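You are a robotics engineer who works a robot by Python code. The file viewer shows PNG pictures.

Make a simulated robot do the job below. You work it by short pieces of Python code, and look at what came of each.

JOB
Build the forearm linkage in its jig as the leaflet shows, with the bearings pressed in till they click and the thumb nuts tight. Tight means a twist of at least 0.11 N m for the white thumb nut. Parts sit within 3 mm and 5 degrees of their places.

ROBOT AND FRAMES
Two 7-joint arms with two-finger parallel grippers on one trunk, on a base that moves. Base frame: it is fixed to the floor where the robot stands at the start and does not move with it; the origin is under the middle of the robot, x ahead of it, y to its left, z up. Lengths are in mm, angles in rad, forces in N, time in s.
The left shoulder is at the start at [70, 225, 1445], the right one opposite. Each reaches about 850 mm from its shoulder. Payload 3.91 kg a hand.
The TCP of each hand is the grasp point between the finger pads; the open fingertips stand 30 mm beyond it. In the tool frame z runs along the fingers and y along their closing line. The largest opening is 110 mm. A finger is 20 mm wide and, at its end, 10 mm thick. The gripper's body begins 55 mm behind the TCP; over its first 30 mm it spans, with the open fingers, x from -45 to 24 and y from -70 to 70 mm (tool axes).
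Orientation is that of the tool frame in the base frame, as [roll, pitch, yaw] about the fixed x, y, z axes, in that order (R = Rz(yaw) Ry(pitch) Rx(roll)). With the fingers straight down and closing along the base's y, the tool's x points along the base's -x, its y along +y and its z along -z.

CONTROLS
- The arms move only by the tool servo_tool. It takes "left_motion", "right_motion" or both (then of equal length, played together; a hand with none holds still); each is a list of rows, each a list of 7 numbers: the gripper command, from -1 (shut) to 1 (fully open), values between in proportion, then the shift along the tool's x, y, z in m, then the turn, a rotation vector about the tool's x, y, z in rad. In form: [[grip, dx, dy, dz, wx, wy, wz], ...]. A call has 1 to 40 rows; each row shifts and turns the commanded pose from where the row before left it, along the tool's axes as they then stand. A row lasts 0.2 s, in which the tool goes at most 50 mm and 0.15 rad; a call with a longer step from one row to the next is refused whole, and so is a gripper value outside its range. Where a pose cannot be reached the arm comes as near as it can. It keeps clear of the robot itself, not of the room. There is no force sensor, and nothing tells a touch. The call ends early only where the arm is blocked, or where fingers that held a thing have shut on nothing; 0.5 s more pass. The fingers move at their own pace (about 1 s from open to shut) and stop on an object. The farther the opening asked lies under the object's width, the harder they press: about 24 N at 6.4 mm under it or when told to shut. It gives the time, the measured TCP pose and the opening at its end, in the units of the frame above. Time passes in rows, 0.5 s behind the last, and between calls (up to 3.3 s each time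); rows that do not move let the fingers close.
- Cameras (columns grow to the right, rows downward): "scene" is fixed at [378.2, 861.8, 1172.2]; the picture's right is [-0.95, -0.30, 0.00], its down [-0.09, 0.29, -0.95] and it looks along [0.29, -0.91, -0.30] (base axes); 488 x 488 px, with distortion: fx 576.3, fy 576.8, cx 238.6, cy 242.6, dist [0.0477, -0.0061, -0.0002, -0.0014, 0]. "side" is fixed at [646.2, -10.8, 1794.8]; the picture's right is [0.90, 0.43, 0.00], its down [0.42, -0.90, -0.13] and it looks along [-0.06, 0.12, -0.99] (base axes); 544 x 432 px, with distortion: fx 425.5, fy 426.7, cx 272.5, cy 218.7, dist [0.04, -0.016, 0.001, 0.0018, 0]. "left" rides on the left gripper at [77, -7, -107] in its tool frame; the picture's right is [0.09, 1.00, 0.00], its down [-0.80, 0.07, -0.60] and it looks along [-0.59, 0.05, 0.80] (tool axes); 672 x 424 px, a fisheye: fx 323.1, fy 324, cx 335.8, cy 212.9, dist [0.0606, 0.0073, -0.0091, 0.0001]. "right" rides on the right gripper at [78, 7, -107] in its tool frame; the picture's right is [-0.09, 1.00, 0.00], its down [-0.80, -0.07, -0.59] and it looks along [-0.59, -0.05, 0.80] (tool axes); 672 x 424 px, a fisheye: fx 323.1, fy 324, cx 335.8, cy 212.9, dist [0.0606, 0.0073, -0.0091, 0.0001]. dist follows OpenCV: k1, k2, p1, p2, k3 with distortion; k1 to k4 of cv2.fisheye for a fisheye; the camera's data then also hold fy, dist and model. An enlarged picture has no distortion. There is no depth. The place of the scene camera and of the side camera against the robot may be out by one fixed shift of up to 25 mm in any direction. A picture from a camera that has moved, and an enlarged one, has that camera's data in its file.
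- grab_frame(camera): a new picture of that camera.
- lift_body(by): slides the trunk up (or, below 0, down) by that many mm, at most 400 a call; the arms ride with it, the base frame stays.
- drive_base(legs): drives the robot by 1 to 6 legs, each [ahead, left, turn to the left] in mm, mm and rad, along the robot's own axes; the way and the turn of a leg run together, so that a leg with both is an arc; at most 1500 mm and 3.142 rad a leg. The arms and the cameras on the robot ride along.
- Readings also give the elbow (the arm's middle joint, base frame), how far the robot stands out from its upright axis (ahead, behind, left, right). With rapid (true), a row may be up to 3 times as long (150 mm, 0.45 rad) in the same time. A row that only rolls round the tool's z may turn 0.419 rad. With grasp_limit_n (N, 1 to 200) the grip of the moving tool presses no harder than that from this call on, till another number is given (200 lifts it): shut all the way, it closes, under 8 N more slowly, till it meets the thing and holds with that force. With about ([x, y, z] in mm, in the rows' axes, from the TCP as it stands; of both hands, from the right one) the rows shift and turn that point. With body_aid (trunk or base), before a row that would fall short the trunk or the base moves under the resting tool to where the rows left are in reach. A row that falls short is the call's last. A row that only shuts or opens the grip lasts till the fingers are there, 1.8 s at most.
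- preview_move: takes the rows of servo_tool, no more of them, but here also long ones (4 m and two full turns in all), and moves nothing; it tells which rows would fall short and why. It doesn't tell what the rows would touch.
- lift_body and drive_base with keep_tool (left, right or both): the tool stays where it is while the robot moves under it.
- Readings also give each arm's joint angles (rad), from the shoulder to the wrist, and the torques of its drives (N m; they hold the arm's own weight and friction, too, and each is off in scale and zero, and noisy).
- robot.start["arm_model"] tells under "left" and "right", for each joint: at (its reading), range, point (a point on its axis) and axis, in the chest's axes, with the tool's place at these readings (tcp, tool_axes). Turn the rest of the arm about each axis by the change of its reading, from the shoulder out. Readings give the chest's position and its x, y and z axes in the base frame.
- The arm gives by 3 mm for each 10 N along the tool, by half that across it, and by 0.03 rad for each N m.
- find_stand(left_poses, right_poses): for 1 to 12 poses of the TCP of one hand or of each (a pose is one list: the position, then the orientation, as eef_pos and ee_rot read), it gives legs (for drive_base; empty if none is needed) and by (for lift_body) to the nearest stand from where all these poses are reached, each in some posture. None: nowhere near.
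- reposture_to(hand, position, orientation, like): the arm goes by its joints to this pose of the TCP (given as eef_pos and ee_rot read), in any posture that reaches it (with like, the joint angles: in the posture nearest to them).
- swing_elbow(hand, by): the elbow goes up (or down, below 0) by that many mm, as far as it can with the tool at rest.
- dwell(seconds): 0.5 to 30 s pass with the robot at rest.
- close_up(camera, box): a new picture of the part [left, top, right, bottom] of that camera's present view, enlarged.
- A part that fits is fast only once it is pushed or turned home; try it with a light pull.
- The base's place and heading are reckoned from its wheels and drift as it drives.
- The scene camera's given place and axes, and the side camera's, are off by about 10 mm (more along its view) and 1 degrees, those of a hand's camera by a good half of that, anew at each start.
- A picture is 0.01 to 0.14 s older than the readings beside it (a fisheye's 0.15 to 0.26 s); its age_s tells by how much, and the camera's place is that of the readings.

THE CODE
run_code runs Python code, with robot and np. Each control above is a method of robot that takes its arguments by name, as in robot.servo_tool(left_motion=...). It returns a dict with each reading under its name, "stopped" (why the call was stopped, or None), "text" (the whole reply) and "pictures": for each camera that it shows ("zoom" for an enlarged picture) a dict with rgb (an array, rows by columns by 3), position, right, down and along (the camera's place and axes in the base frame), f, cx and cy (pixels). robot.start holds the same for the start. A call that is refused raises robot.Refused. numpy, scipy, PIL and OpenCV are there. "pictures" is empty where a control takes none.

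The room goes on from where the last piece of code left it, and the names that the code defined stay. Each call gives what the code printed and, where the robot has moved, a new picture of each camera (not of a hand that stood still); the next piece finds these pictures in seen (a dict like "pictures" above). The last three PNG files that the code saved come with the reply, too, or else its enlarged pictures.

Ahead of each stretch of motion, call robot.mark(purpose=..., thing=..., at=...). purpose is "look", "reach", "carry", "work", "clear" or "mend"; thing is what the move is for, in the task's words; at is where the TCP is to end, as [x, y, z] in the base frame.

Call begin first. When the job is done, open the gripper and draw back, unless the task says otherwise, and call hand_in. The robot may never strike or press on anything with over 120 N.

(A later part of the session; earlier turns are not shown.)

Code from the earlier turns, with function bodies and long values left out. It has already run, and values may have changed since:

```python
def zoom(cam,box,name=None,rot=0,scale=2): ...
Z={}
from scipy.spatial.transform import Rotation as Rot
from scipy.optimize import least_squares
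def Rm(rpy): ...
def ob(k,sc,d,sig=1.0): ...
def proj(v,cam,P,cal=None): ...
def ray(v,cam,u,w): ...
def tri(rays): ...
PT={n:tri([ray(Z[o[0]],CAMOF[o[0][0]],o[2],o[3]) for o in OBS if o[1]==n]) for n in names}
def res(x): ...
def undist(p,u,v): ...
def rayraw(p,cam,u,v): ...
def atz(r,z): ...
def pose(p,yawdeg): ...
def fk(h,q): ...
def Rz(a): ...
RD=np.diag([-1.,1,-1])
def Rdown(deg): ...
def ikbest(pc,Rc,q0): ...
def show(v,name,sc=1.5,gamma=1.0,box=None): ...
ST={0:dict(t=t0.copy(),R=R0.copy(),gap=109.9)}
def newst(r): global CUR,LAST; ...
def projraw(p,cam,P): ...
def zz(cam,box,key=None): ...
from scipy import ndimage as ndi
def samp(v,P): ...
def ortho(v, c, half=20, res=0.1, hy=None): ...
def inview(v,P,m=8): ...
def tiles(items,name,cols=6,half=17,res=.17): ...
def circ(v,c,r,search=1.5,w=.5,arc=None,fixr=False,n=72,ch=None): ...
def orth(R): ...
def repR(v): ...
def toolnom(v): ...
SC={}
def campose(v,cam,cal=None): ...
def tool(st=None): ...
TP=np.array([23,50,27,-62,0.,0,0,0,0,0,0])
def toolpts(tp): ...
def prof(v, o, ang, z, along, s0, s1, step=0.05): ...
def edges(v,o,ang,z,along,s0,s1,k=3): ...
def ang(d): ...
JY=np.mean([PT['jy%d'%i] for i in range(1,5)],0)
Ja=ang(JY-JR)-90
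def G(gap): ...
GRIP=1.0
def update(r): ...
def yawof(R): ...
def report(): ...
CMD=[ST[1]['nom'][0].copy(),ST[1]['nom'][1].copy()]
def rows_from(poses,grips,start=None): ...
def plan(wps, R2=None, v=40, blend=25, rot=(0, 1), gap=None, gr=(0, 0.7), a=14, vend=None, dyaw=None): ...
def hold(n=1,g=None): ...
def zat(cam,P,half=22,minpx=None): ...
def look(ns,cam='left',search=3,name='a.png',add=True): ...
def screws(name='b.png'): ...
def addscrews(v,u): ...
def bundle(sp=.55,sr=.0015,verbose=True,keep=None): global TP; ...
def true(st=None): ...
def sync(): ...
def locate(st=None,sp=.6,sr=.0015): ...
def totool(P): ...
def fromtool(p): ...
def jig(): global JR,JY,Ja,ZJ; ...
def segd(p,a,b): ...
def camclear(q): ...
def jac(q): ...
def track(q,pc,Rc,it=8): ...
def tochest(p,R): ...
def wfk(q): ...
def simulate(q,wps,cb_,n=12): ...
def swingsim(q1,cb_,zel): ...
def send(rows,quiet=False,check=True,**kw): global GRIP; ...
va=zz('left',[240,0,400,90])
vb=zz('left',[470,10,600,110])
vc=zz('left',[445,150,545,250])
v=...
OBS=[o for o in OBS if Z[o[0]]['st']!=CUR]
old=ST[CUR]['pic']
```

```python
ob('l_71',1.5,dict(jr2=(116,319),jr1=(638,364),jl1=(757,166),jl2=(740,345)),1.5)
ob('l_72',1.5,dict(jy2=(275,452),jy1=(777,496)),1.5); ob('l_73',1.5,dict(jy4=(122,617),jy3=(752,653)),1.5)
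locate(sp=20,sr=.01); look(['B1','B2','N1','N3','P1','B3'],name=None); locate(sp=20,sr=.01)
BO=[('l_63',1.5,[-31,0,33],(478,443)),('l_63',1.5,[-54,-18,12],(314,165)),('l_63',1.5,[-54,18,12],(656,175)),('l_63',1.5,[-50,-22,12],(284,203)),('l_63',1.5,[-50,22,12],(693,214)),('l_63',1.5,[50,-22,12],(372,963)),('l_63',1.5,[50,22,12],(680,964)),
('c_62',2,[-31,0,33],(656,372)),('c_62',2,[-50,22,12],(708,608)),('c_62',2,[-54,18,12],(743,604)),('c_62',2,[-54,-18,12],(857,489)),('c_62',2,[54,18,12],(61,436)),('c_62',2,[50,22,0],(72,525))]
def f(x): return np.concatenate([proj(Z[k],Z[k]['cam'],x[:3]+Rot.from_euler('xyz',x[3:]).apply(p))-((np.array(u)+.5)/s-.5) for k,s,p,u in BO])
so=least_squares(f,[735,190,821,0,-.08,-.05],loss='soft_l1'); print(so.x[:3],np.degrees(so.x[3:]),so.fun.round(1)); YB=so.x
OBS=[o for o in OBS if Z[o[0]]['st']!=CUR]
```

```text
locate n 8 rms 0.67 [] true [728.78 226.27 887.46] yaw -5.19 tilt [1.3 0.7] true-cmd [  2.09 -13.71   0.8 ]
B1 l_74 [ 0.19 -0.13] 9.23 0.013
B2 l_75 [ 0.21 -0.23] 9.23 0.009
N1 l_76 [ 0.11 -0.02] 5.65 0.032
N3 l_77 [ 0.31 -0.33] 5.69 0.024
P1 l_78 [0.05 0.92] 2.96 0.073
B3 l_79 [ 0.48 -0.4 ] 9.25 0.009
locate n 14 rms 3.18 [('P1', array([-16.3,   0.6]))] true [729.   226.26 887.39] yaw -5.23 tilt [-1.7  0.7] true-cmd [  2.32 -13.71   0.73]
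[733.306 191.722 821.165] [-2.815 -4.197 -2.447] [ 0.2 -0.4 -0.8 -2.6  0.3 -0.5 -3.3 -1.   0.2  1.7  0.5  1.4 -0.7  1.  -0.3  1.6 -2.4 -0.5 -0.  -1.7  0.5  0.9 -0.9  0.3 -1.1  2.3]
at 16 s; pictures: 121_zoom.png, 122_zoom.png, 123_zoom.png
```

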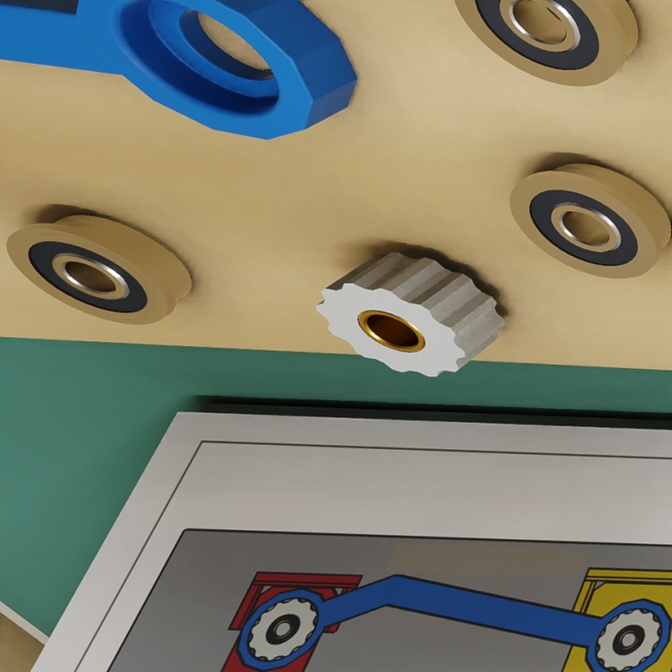

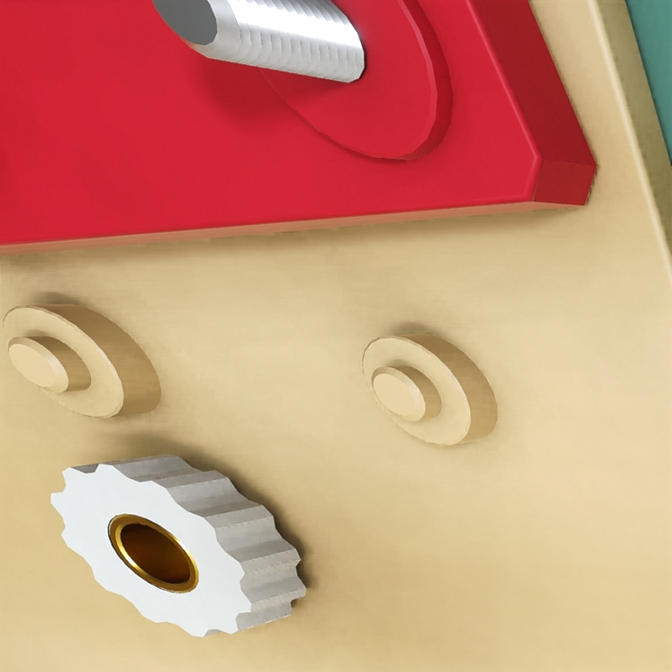

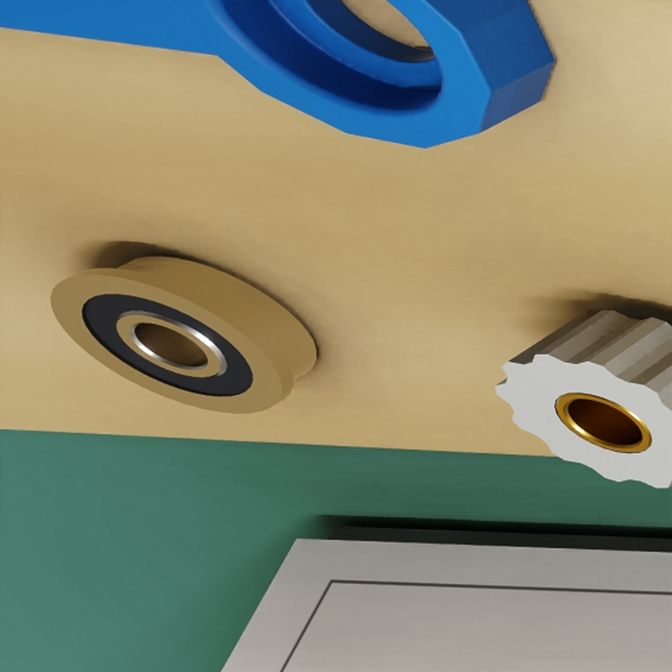

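```python
CMD[0]=(ST[CUR]['nom'][0]+ST[CUR]['t'])/2
RB=Rot.from_euler('xyz',YB[3:]).as_matrix(); gp=YB[:3]+RB@[0,0,33.5]
robot.mark(purpose='mend',thing='yellow block',at=gp.tolist())
send(plan([gp+RB@[0,6,30],gp+RB@[0,0,18]],RB@RD,v=20,a=10,gap=60)+hold(2));
look(['B1','B2','N1','N3','B3'],name=None); locate(); addscrews(*screws()); locate()
va=zz('left',[270,0,430,160]); vb=zz('left',[270,140,400,270]); vc=zat('scene',[725,200,835],75); show(va,'a.png'); show(vb,'b.png'); show(vc,'c.png',2); print(va['key'],vb['key'],vc['key'])
for v in (va,vb,vc):
    sc=2 if v is vc else 1.5
    print({str(p):((proj(v,v['cam'],YB[:3]+RB@p)+.5)*sc-.5).round(0).tolist() for p in ([-31,0,33],[31,0,33],[-54,-18,12],[-54,18,12],[-50,22,12],[54,18,12]) if inview(v,YB[:3]+RB@p)})
```

```text
st7 t=19.3 stop=None nom [727.43 190.68 873.79] yaw -2.79 tilt [ 69.5 -54.6] nom-cmd [-2.22 -3.73  1.32] read-nom [2.3 0.5 0.6] gap 34.5 
   q [ 0.271  1.094 -0.773  1.436 -0.949 -0.375  1.937] tau [ 9.01 10.98  6.74  4.24  0.01 -0.05  0.07] chest z 1413.4
B1 l_80 [-1.35 -1.04] 9.22 0.014
B2 l_81 [-1.42 -1.03] 9.21 0.01
N1 l_82 [-1.4  -0.99] 5.68 0.015
N3 l_83 [-1.32 -0.98] 5.69 0.019
B3 l_84 [-1.38 -0.91] 9.2 0.012
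locate n 5 rms 0.54 [] true [728.88 191.88 873.83] yaw -2.82 tilt [ 69.  -54.8] true-cmd [-0.77 -2.53  1.36]
[[2.0, -3.0], [2.0, -3.0], [2.3, -3.0], [2.4, -3.0]]
locate n 9 rms 1.29 [('N1', array([0.4, 4.1]))] true [728.5  192.07 874.52] yaw -2.80 tilt [ 71.1 -52.4] true-cmd [-1.15 -2.34  2.05]
l_86 l_87 c_88
{'[-31, 0, 33]': [534.0, 825.0], '[-54, -18, 12]': [335.0, 434.0], '[-54, 18, 12]': [774.0, 476.0], '[-50, 22, 12]': [811.0, 532.0]}
{'[31, 0, 33]': [569.0, 753.0], '[54, 18, 12]': [753.0, 809.0]}
{'[-31, 0, 33]': [655.0, 375.0], '[31, 0, 33]': [266.0, 286.0], '[-54, -18, 12]': [858.0, 491.0], '[-54, 18, 12]': [743.0, 601.0], '[-50, 22, 12]': [703.0, 607.0], '[54, 18, 12]': [59.0, 437.0]}
at 19 s; pictures: scene, left, side, a.png, b.png, c.png
```

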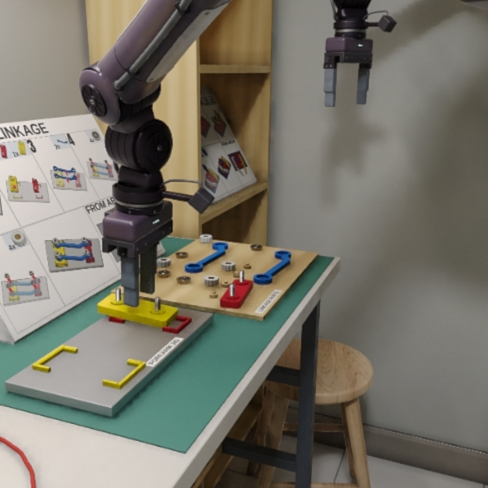

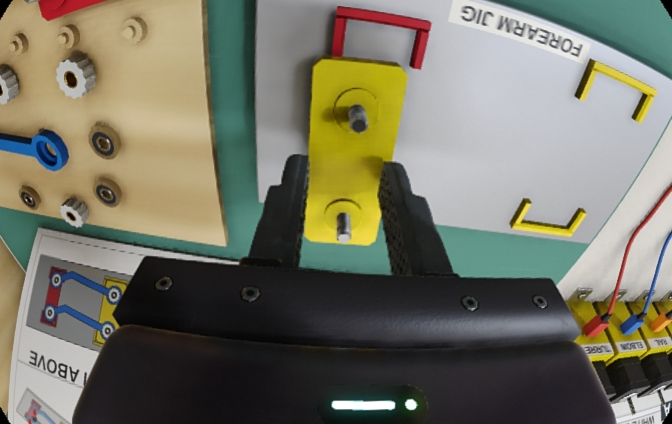

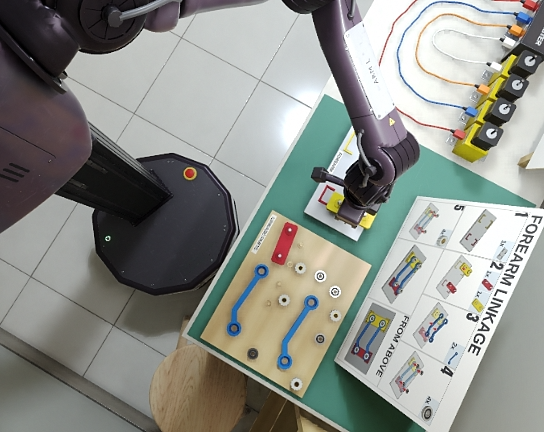

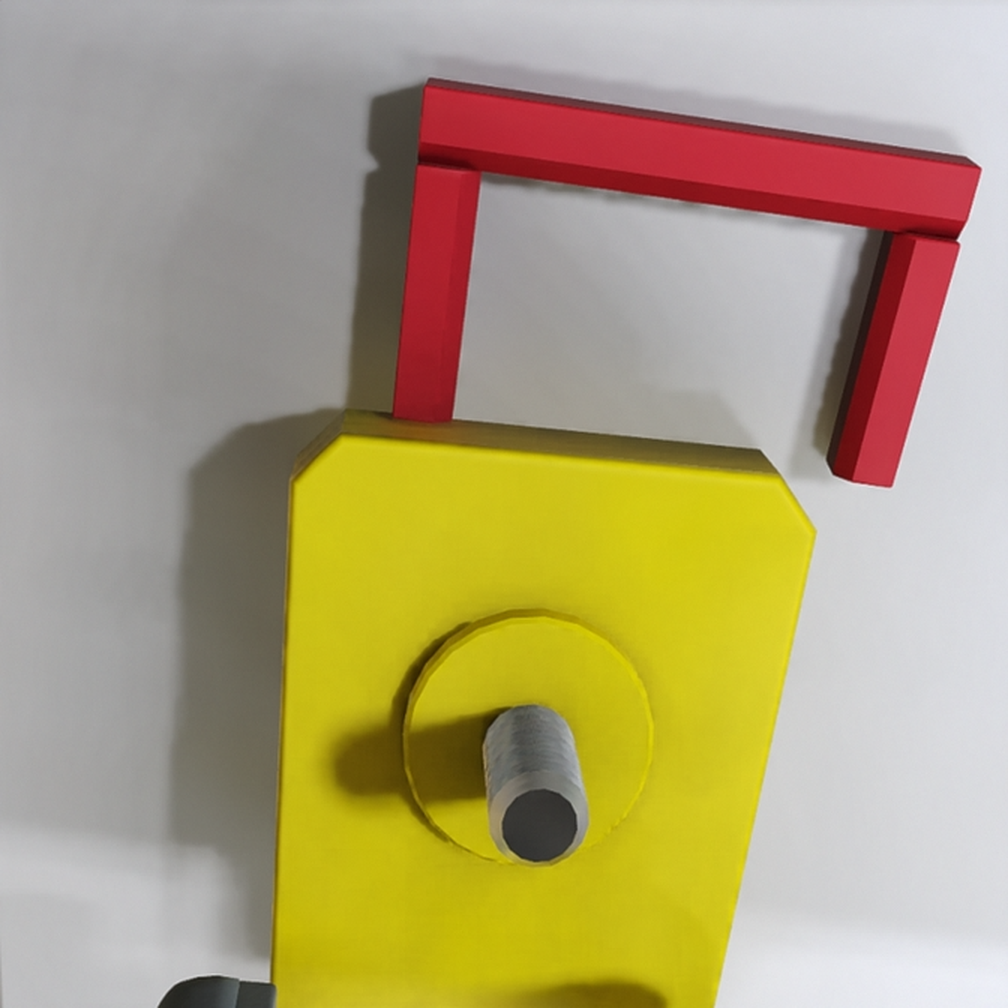

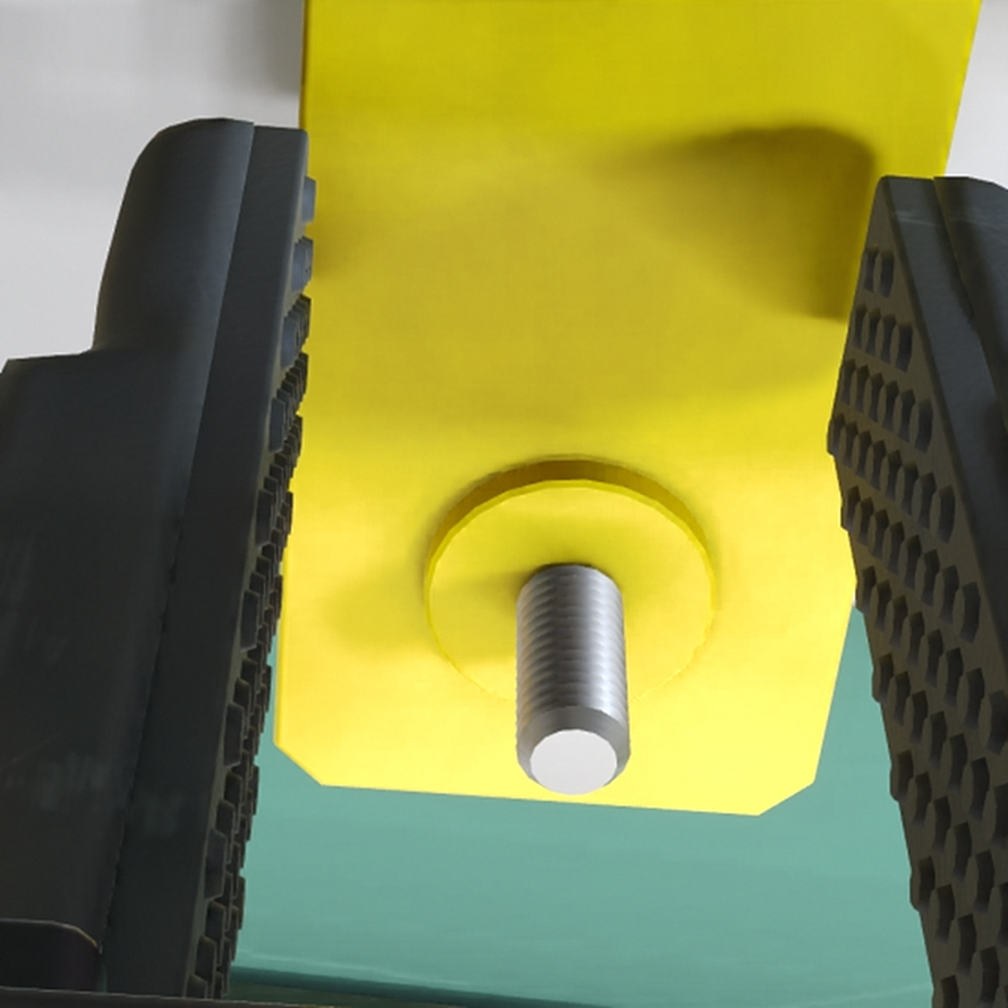

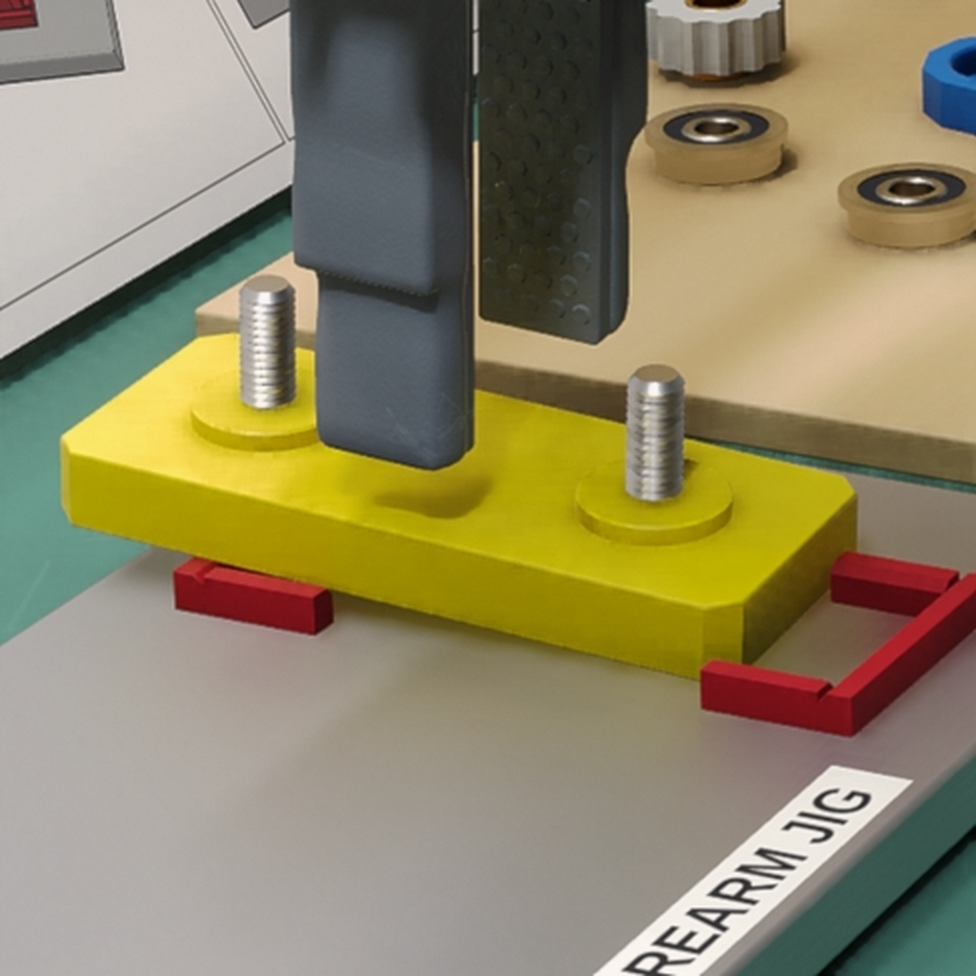

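```python
def hold(n=1,g=None): return [[g,0,0,0,0,0,0] for _ in range(n)]
_send=send
def send(rows,**kw):
    g=GRIP; out=[]
    for w in rows:
        g=g if w[0] is None else w[0]; out.append([g]+list(w[1:]))
    return _send(out,**kw)
def rescrew(name='b.png'):
    global OBS
    OBS=[o for o in OBS if not(Z[o[0]]['st']==CUR and o[1][0]=='T' and Z[o[0]]['cam']=='scene')]; addscrews(*screws(name)); locate()
ob('l_86',1.5,dict(jr2=(424,85),jr1=(981,168)),1.5); locate(); rescrew(); rescrew()
BO=[('l_86',1.5,[-31,0,33],(539,826)),('l_87',1.5,[31,0,33],(573,762)),('l_86',1.5,[-54,-18,12],(339,432)),('l_86',1.5,[-54,18,12],(778,473)),('l_86',1.5,[-50,22,12],(817,530)),('l_86',1.5,[-50,-22,12],(291,481)),('l_87',1.5,[54,18,12],(760,816)),('l_87',1.5,[54,-18,12],(322,785)),
('c_88',2,[-31,0,33],(656,372)),('c_88',2,[31,0,33],(267,283)),('c_88',2,[-50,22,12],(708,608)),('c_88',2,[-54,18,12],(743,604)),('c_88',2,[-54,-18,12],(857,489)),('c_88',2,[54,18,12],(61,436))]
so=least_squares(f,YB,loss='soft_l1'); print(so.x[:3],np.degrees(so.x[3:]),so.fun.round(1)); YB=so.x
```

```text
locate n 11 rms 1.37 [('B3', array([-3.9,  1.4]))] true [728.68 191.69 874.32] yaw -2.80 tilt [ 71.2 -52. ] true-cmd [-0.97 -2.72  1.86]
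[[0.2, -2.1], [0.2, -2.1], [0.4, -1.3], [0.4, -1.0]]
locate n 11 rms 1.63 [('B3', array([-4.7,  2.1]))] true [728.67 191.68 874.48] yaw -2.80 tilt [ 71.3 -51.3] true-cmd [-0.98 -2.73  2.02]
[[0.1, -1.6], [0.0, -1.5], [0.2, -0.2], [0.4, -0.7]]
locate n 11 rms 1.65 [('B3', array([-4.9,  2.2]))] true [728.67 191.68 874.51] yaw -2.80 tilt [ 71.4 -51.1] true-cmd [-0.98 -2.73  2.04]
[733.329 191.87  821.671] [-2.556 -4.499 -2.391] [-0.2 -2.   1.2 -3.4  0.2 -0.   1.   0.7 -0.3  0.5 -2.2  0.1 -0.2 -0.8 -0.1  0.5  0.1  0.5 -0.4 -0.4 -2.4 -1.5 -0.  -2.6  0.4  0.5 -1.2 -2.3]
at 19 s; pictures: b.png
```

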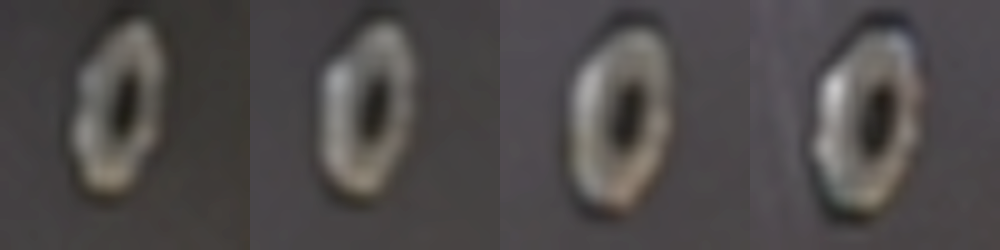

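```python
sync(); RB=Rot.from_euler('xyz',YB[3:]).as_matrix(); gp=YB[:3]+RB@[0,0,33.0]
robot.mark(purpose='mend',thing='yellow block',at=gp.tolist())
send(hold(1,G(58))+plan([gp+RB@[0,0,12],gp],RB@RD,v=8,a=6,rot=(0,.5),gap=58)+hold(1)+hold(1,-1)+hold(2));
look(['B1','B2','N1','B3'],name=None); locate(); rescrew()
va=zz('left',[270,0,450,180]); vb=zz('left',[490,170,640,290]); vc=zat('scene',[725,200,835],75); show(va,'a.png'); show(vb,'b.png'); show(vc,'c.png',2); print(va['key'],vb['key'],vc['key'])
```

```text
true [728.67 191.68 874.51] yaw -2.80 tilt [ 71.4 -51.1] true-cmd [-0.98 -2.73  2.04]
st8 t=22.3 stop=None nom [731.74 192.91 854.35] yaw -2.50 tilt [ 77.7 -51.5] nom-cmd [ 0.93 -0.54 -0.18] read-nom [ 0.4  0.7 -1.9] gap 43.2 
   q [ 0.269  1.051 -0.789  1.365 -0.897 -0.379  1.885] tau [ 8.77 12.07  6.23  4.18  0.1  -0.1   0.02] chest z 1413.4
B1 l_91 [ 1.55 -1.58] 9.26 0.016
B2 l_92 [ 1.65 -1.54] 9.25 0.013
N1 l_93 [ 1.37 -1.66] 5.69 0.023
B3 l_94 [ 1.77 -1.85] 9.25 0.014
locate n 4 rms 0.22 [] true [730.67 193.98 853.79] yaw -2.55 tilt [ 77.9 -52. ] true-cmd [-0.14  0.53 -0.75]
[[-0.5, 0.2], [-0.7, 1.0], [-0.4, 0.6], [-0.4, 0.9]]
locate n 8 rms 0.45 [] true [730.73 193.93 853.62] yaw -2.55 tilt [ 77.3 -52.5] true-cmd [-0.07  0.49 -0.91]
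l_96 l_97 c_98
at 22 s; pictures: scene, left, side, a.png, b.png, c.png
```

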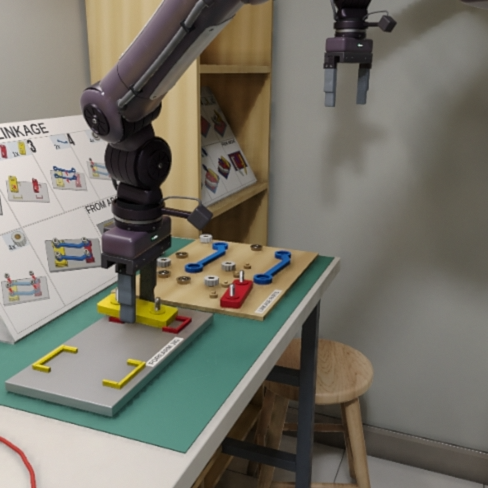

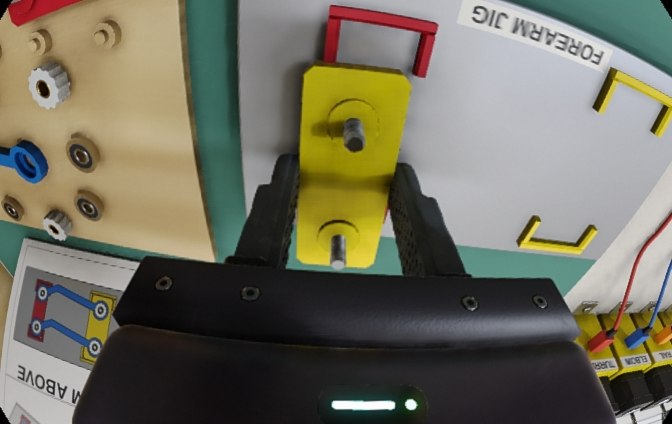

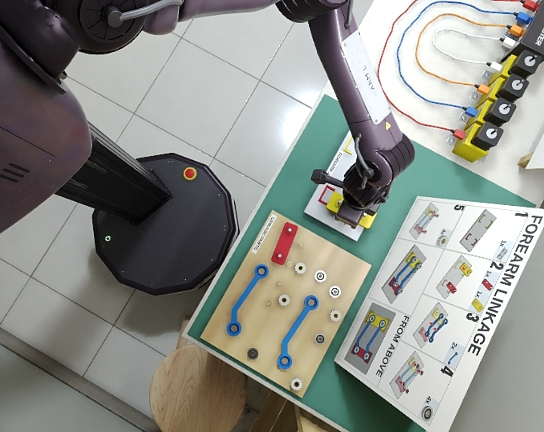

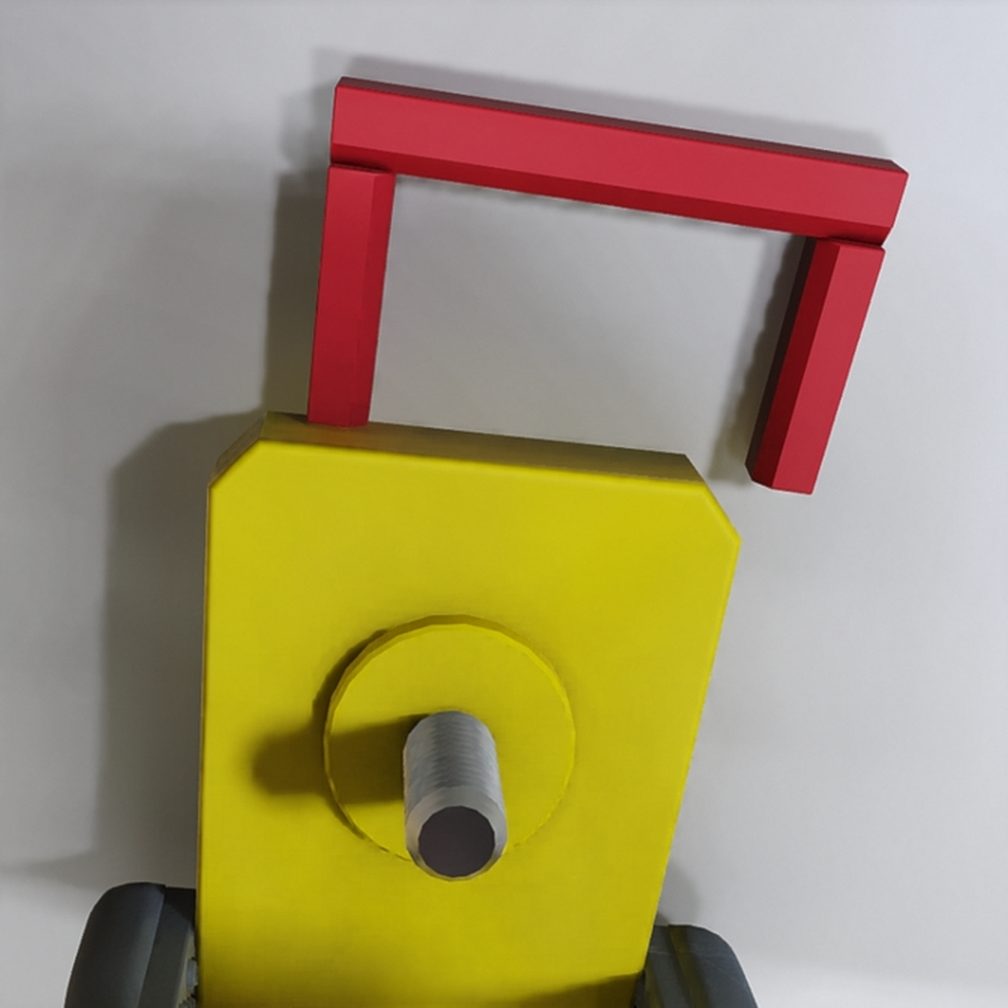

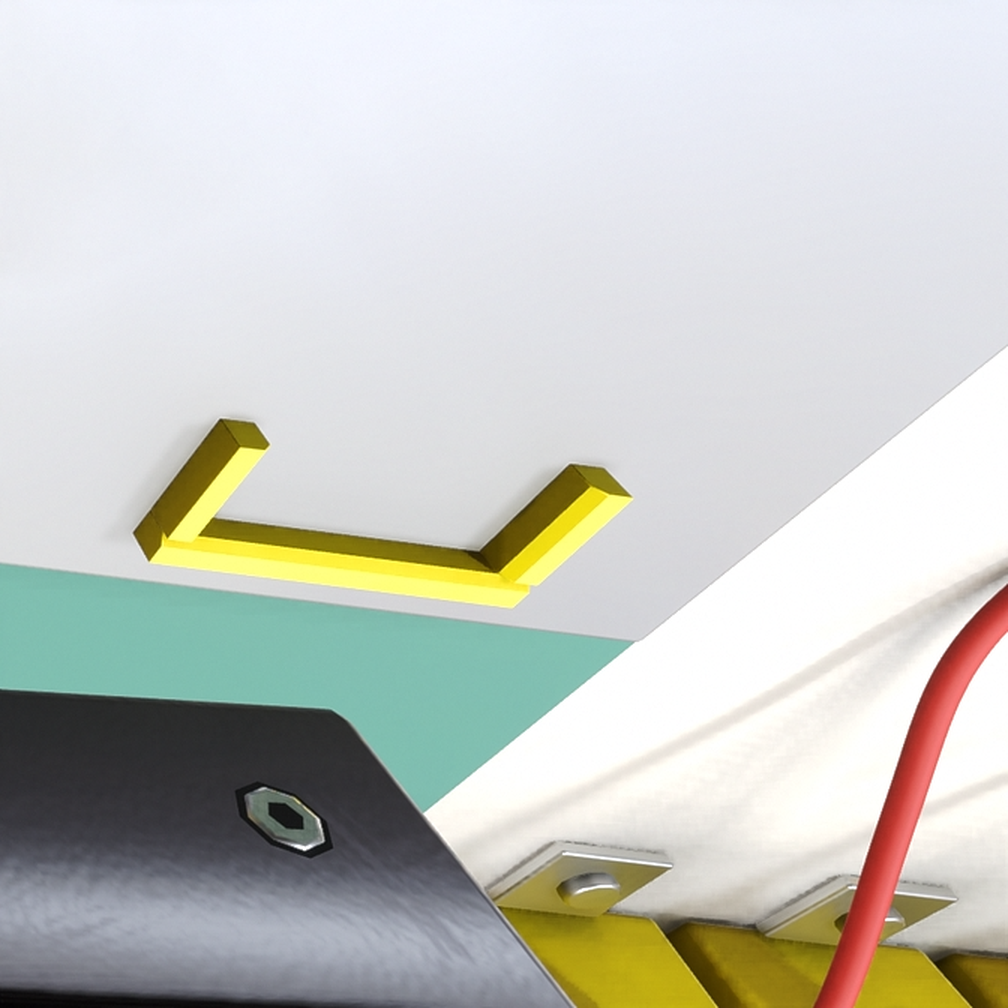

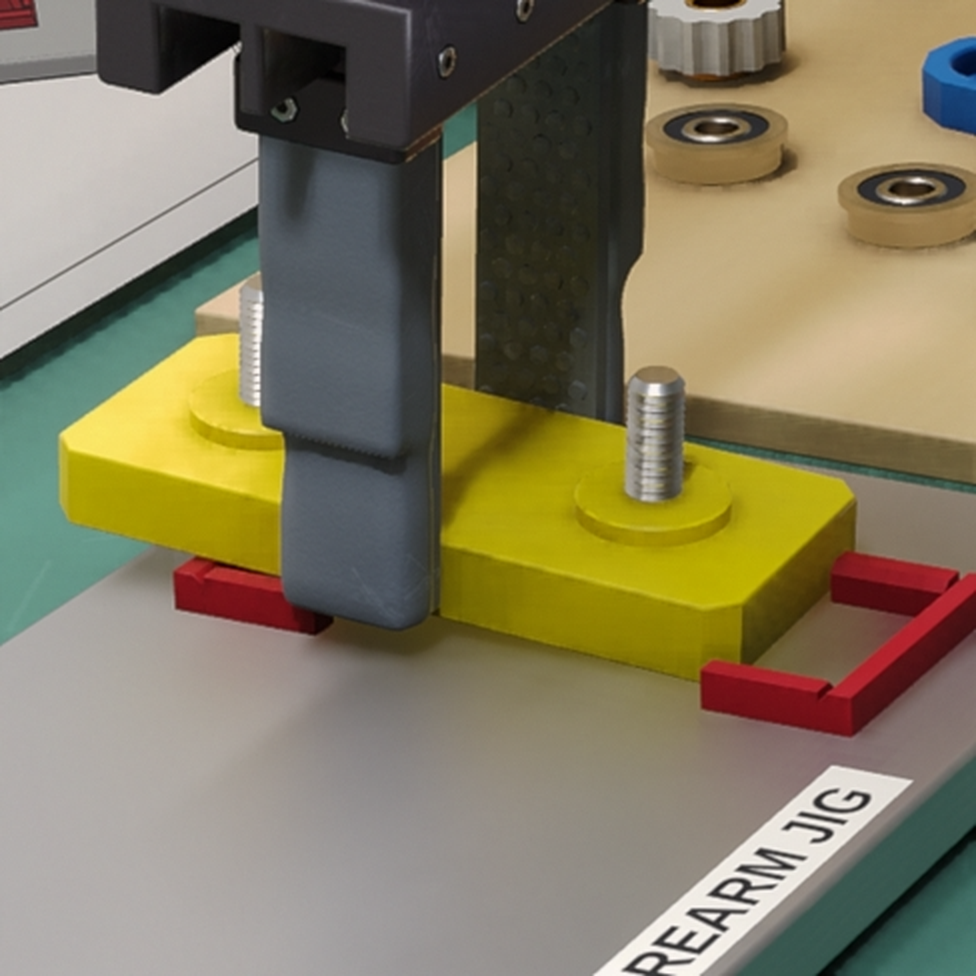

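```python
ob('l_96',1.5,dict(jr2=(335,87),jr1=(908,174)),1.5); ob('l_97',1.5,dict(jy4=(151,563),jy3=(513,608)),1.5)
bundle(); jig(); sync()
Rt=Rdown(Ja); seatY=np.r_[JY[:2],ZJ+32.3]
robot.mark(purpose='carry',thing='yellow block',at=seatY.tolist())
send(plan([CMD[0]+[2,0,18],seatY+[0,0,22],seatY+[0,0,10]],Rt,v=25,a=9,blend=18,rot=(.05,.6))+hold(2));
va=zz('left',[270,20,440,150]); vb=zz('left',[30,0,230,220]); vc=zat('scene',JY,80); show(va,'a.png'); show(vb,'b.png'); show(vc,'c.png',2); print(va['key'],vb['key'],vc['key'])
```

```text
side [-10.204  -2.972   7.283] [-6.622 -3.191  0.936]
scene [ 0.052 19.563 -0.207] [13.045  7.651 -7.017]
left [-3.7   -1.831 -2.33 ] [-4.25   0.236 -1.067]
TP [ 23.795  45.741  25.125 -64.126   0.722  -0.134   0.173  -0.118] [0.241 0.08  0.185]
st 0 [-0.085 -1.612 -0.225] [-0.509  1.414 -7.97 ] reading-nom [ 1.537  0.605 -0.465]
st 1 [-0.193  0.478  0.34 ] [ 3.076 -1.12   0.667] reading-nom [-0.362  0.687 -0.303]
st 2 [ 0.705 -0.338 -1.417] [-0.064  0.883  0.664] reading-nom [ 1.016  0.738 -1.238]
st 3 [ 1.082 -0.27  -0.172] [-0.896  0.794 -0.808] reading-nom [ 1.47  -0.891  0.619]
st 4 [ 0.286  0.305 -0.521] [-3.162 -0.821 -1.407] reading-nom [ 1.615  0.289 -1.329]
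st 5 [ 0.788 -1.963  0.115] [-1.423 -1.747  1.259] reading-nom [ 1.067 -0.61  -0.365]
st 7 [1.509 0.799 0.496] [ 3.664 -1.07  -0.027] reading-nom [2.271 0.522 0.611]
st 8 [-0.766  0.776 -0.953] [-0.524  1.267 -0.503] reading-nom [ 0.364  0.691 -1.854]
rms 0.5768644150340039
  out ('l_84', 'B3') [-1.157  0.612]
JR [710.541 199.409 822.049] JY [721.052 338.693 822.047] -4.31589431537185 816.3807938831087 139.68019611437342
true [731.1  193.86 853.52] yaw -2.54 tilt [ 76.3 -52.3] true-cmd [ 0.29  0.41 -1.02]
st9 t=24.8 stop=None nom [721.57 338.13 860.75] yaw -4.22 tilt [3.2 2. ] nom-cmd [ 0.52 -0.56  2.07] read-nom [ 0.6  1.  -1.2] gap 43.2 
   q [ 0.166  1.223 -0.771  1.213 -0.897 -0.134  1.698] tau [ 7.56 15.22  6.13  2.76 -0.06 -0.06  0.09] chest z 1413.2
l_99 l_100 c_101
at 25 s; pictures: scene, left, side, a.png, b.png, c.png
```

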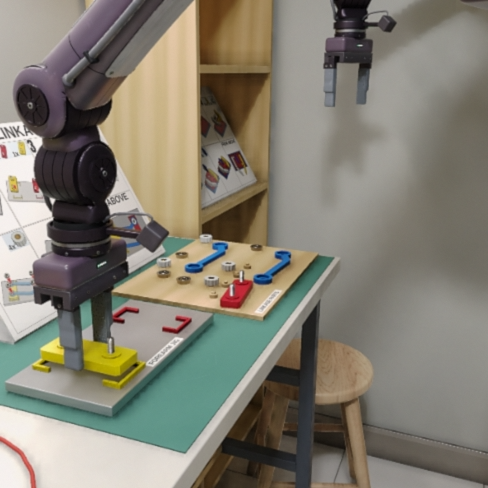

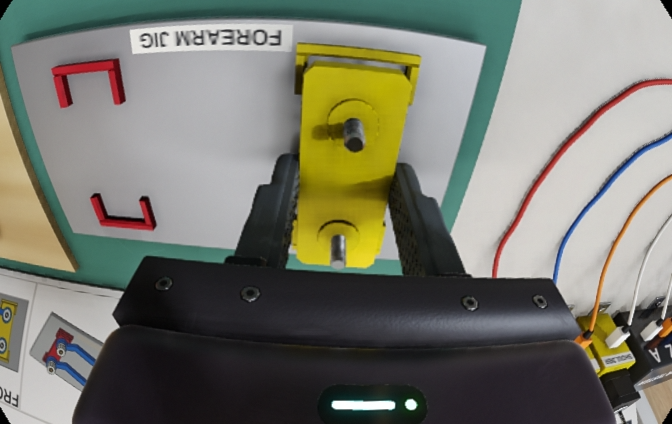

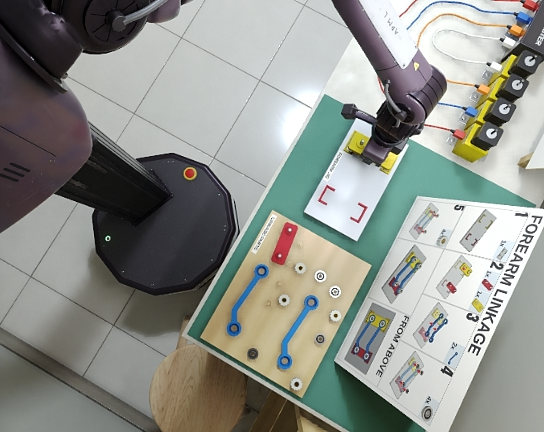

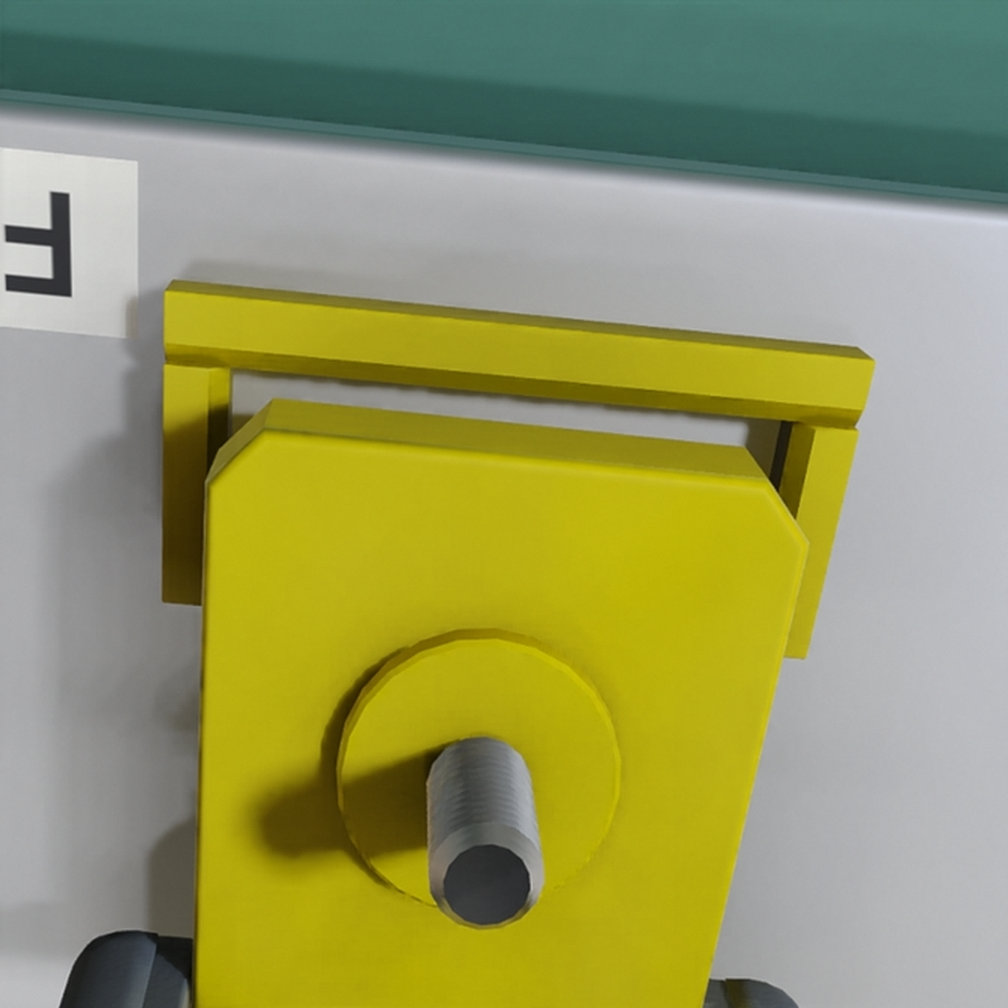

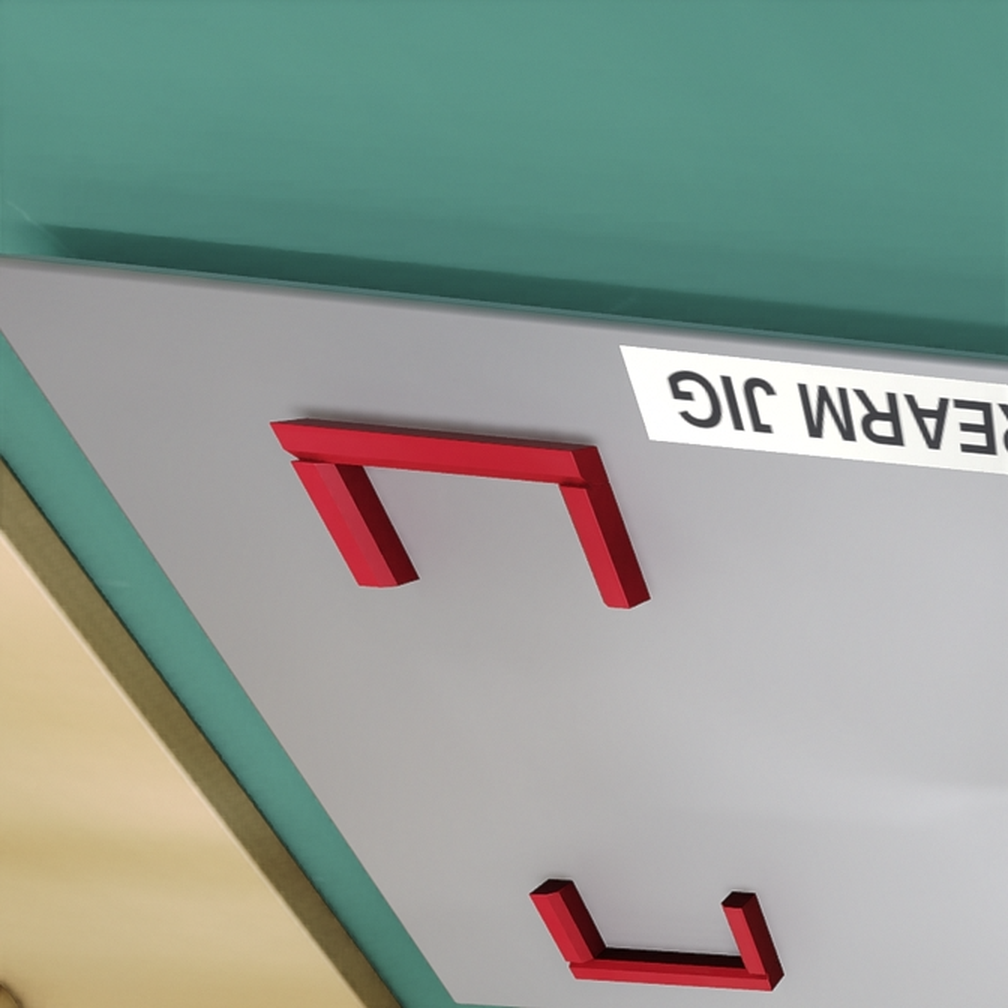

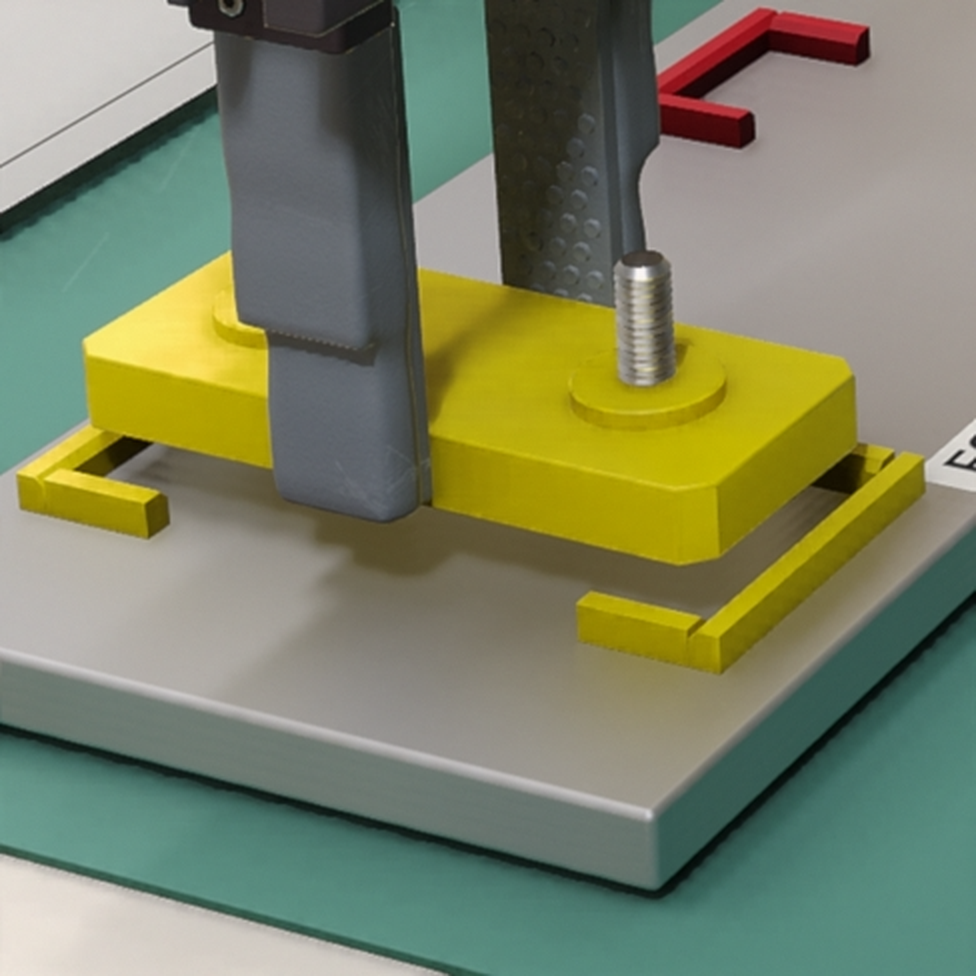

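```python
ob('l_99',1.5,dict(jy2=(165,291),jy1=(874,361),jl3=(137,162),jl4=(137,339)),1.5)
ob('l_100',1.5,dict(jr2=(270,423),jr1=(573,450),jr4=(575,979),jr3=(772,991),jl1=(619,345),jl2=(648,440)),1.)
ob('c_101',2,dict(jy1=(720,637),jy2=(923,456),jy3=(17,476)),1.)
locate(); rescrew(); bundle(verbose=False); jig(); locate()
def studs_in_hand(z0):
    out=[]
    for sx in (31,-31):
        P=fromtool([sx,0,z0]); v=zat('left',P); c,rr,e=circ(v,P,3.0,2.5,w=.35); out.append((v,proj(v,'left',c))); print(totool(c),rr,e)
    return out
sh=studs_in_hand(-.6)
BO=[(sh[0][0]['key'],1,[-31,0,33],sh[0][1]),(sh[1][0]['key'],1,[31,0,33],sh[1][1]),('l_99',1.5,[-54,-18,0],(272,399)),('l_99',1.5,[-54,18,0],(743,446)),
('c_101',2,[-31,0,33],(642,258)),('c_101',2,[-50,22,0],(678,565)),('c_101',2,[-54,18,0],(719,558)),('c_101',2,[-54,-18,0],(857,443)),('c_101',2,[50,22,0],(93,426))]
so=least_squares(f,[721,338,827,0,0,-.07],loss='soft_l1'); print(so.x[:3],np.degrees(so.x[3:]),so.fun.round(1)); YB=so.x; print(totool(YB[:3]),YB[:2]-JY[:2])
```

```text
locate n 10 rms 1.16 [('jl4', array([-3.5, -1.8]))] true [721.12 337.44 859.23] yaw -4.31 tilt [2.1 3. ] true-cmd [ 0.07 -1.26  0.55]
[[-2.4, -0.6], [-2.4, -1.7], [-2.4, -3.0], [-2.4, -3.0]]
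locate n 14 rms 1.07 [('jl4', array([-3.6, -2.3]))] true [721.37 337.39 859.4 ] yaw -4.32 tilt [-2.7  5.2] true-cmd [ 0.31 -1.3   0.72]
rms 0.5904525465738094
  out ('l_84', 'B3') [-1.184  0.612]
JR [710.677 199.621 822.117] JY [721.222 339.073 822.114] -4.324670816225847 816.4747242636022 139.84948301551594
locate n 14 rms 0.54 [] true [721.5  337.77 859.56] yaw -4.34 tilt [-1.5  5. ] true-cmd [ 0.45 -0.92  0.88]
[30.899 -0.204 -0.601] 2.9720071869015077 0.014524563230346923
[-31.166  -0.447  -0.603] 2.98399519383607 0.017698196041914388
[721.675 337.965 827.234] [ 0.939 -0.021 -4.585] [-0.   0.6 -0.2  1.3  0.6 -1.6 -0.5 -0.3  0.1  0.3  0.6  0.5  0.6  0.3  0.7  1.6 -0.6  2. ]
[-0.222  0.046 32.328] [ 0.453 -1.108]
at 25 s; pictures: b.png
```

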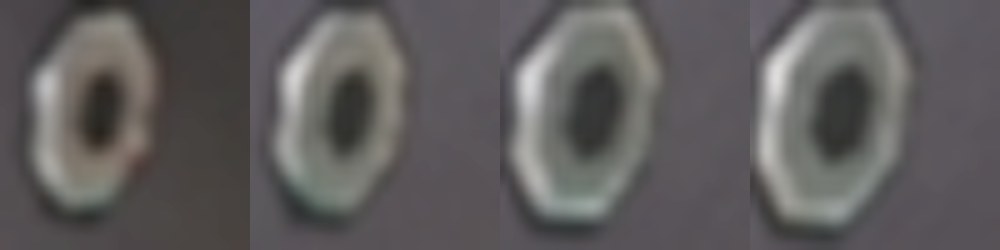

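```python
def addscrews(v,u):
    g=v['rgb'].astype(np.float32).mean(2); t,R=tool(); tp=toolpts(TP); ds=[]
    th=np.linspace(0,6.283,16,endpoint=False); a=np.arange(-8,8.01,.2); X,Y=np.meshgrid(a,a); M=[]
    for i in range(4):
        c=tp['T%d'%(i+1)]; m=0
        for r_,w in ((0,-.3),(.45,-.7),(1.35,1.)):
            uv=proj(v,'scene',t+(c+np.stack([0*th,r_*np.cos(th),r_*np.sin(th)],-1))@R.T)
            m=m+w*ndi.map_coordinates(g,[Y[...,None]+uv[:,1],X[...,None]+uv[:,0]],order=1).mean(-1)
        M.append(m)
    j0=np.unravel_index(sum(M).argmax(),X.shape)
    for i in range(4):
        m=np.where(np.hypot(X-X[j0],Y-Y[j0])<2.5,M[i],-1e9); j=np.unravel_index(m.argmax(),m.shape); ds.append([X[j],Y[j],m[j]])
        if m[j]>12: OBS.append((v['key'],'T%d'%(i+1),u[i,0]+X[j],u[i,1]+Y[j],.6))
    print(np.round(ds,1).tolist())
rescrew(); bundle(verbose=False); jig(); sync()
so=least_squares(f,YB,loss='soft_l1'); YB=so.x; hb=totool(YB[:3]); print(YB[:3],np.degrees(YB[3:]),hb)
Rt=Rdown(Ja+.22); tg_=np.r_[JY[:2],ZJ]-Rt@hb
robot.mark(purpose='carry',thing='yellow block',at=tg_.tolist())
send(plan([tg_+[0,0,7],tg_+[0,0,-.8]],Rt,v=3.5,a=4,rot=(0,.3))+hold(2)); rescrew()
va=zz('left',[270,20,440,150]); vc=zat('scene',JY,80); show(va,'a.png'); show(vc,'c.png',2)
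```

```text
[[-0.2, -0.2, 66.1], [-0.2, 0.8, 63.6], [-1.2, 2.6, 57.8], [-0.8, 2.8, 62.4]]
locate n 14 rms 0.69 [] true [721.48 337.91 859.36] yaw -4.36 tilt [-0.6  2.3] true-cmd [ 0.43 -0.79  0.68]
rms 0.5959371975191451
  out ('l_84', 'B3') [-1.254  0.635]
JR [710.686 199.594 822.215] JY [721.244 339.076 822.211] -4.328626832232885 816.5371385989109 139.88089467809255
true [721.51 337.93 859.46] yaw -4.35 tilt [-0.2  1.8] true-cmd [ 0.46 -0.76  0.78]
[721.642 338.041 827.342] [ 0.791 -0.083 -4.597] [-0.132  0.06  32.123]
st10 t=26.3 stop=None nom [721.34 339.27 848.84] yaw -4.03 tilt [-0.8 -1. ] nom-cmd [0.23 0.24 0.98] read-nom [ 1.5  0.5 -1.1] gap 43.2 
   q [ 0.176  1.189 -0.778  1.157 -0.89  -0.127  1.669] tau [ 6.06 15.36  4.84  1.37 -0.25 -0.42  0.08] chest z 1414.2
[[-0.4, 0.0, 62.7], [-0.8, -0.4, 56.2], [-2.6, 0.6, 53.7], [-1.0, 1.8, 52.7]]
locate n 4 rms 1.15 [] true [721.58 339.5  848.92] yaw -4.09 tilt [-0.9 -2.7] true-cmd [0.48 0.47 1.06]
at 26 s; pictures: scene, left, side, b.png, a.png, c.png
```

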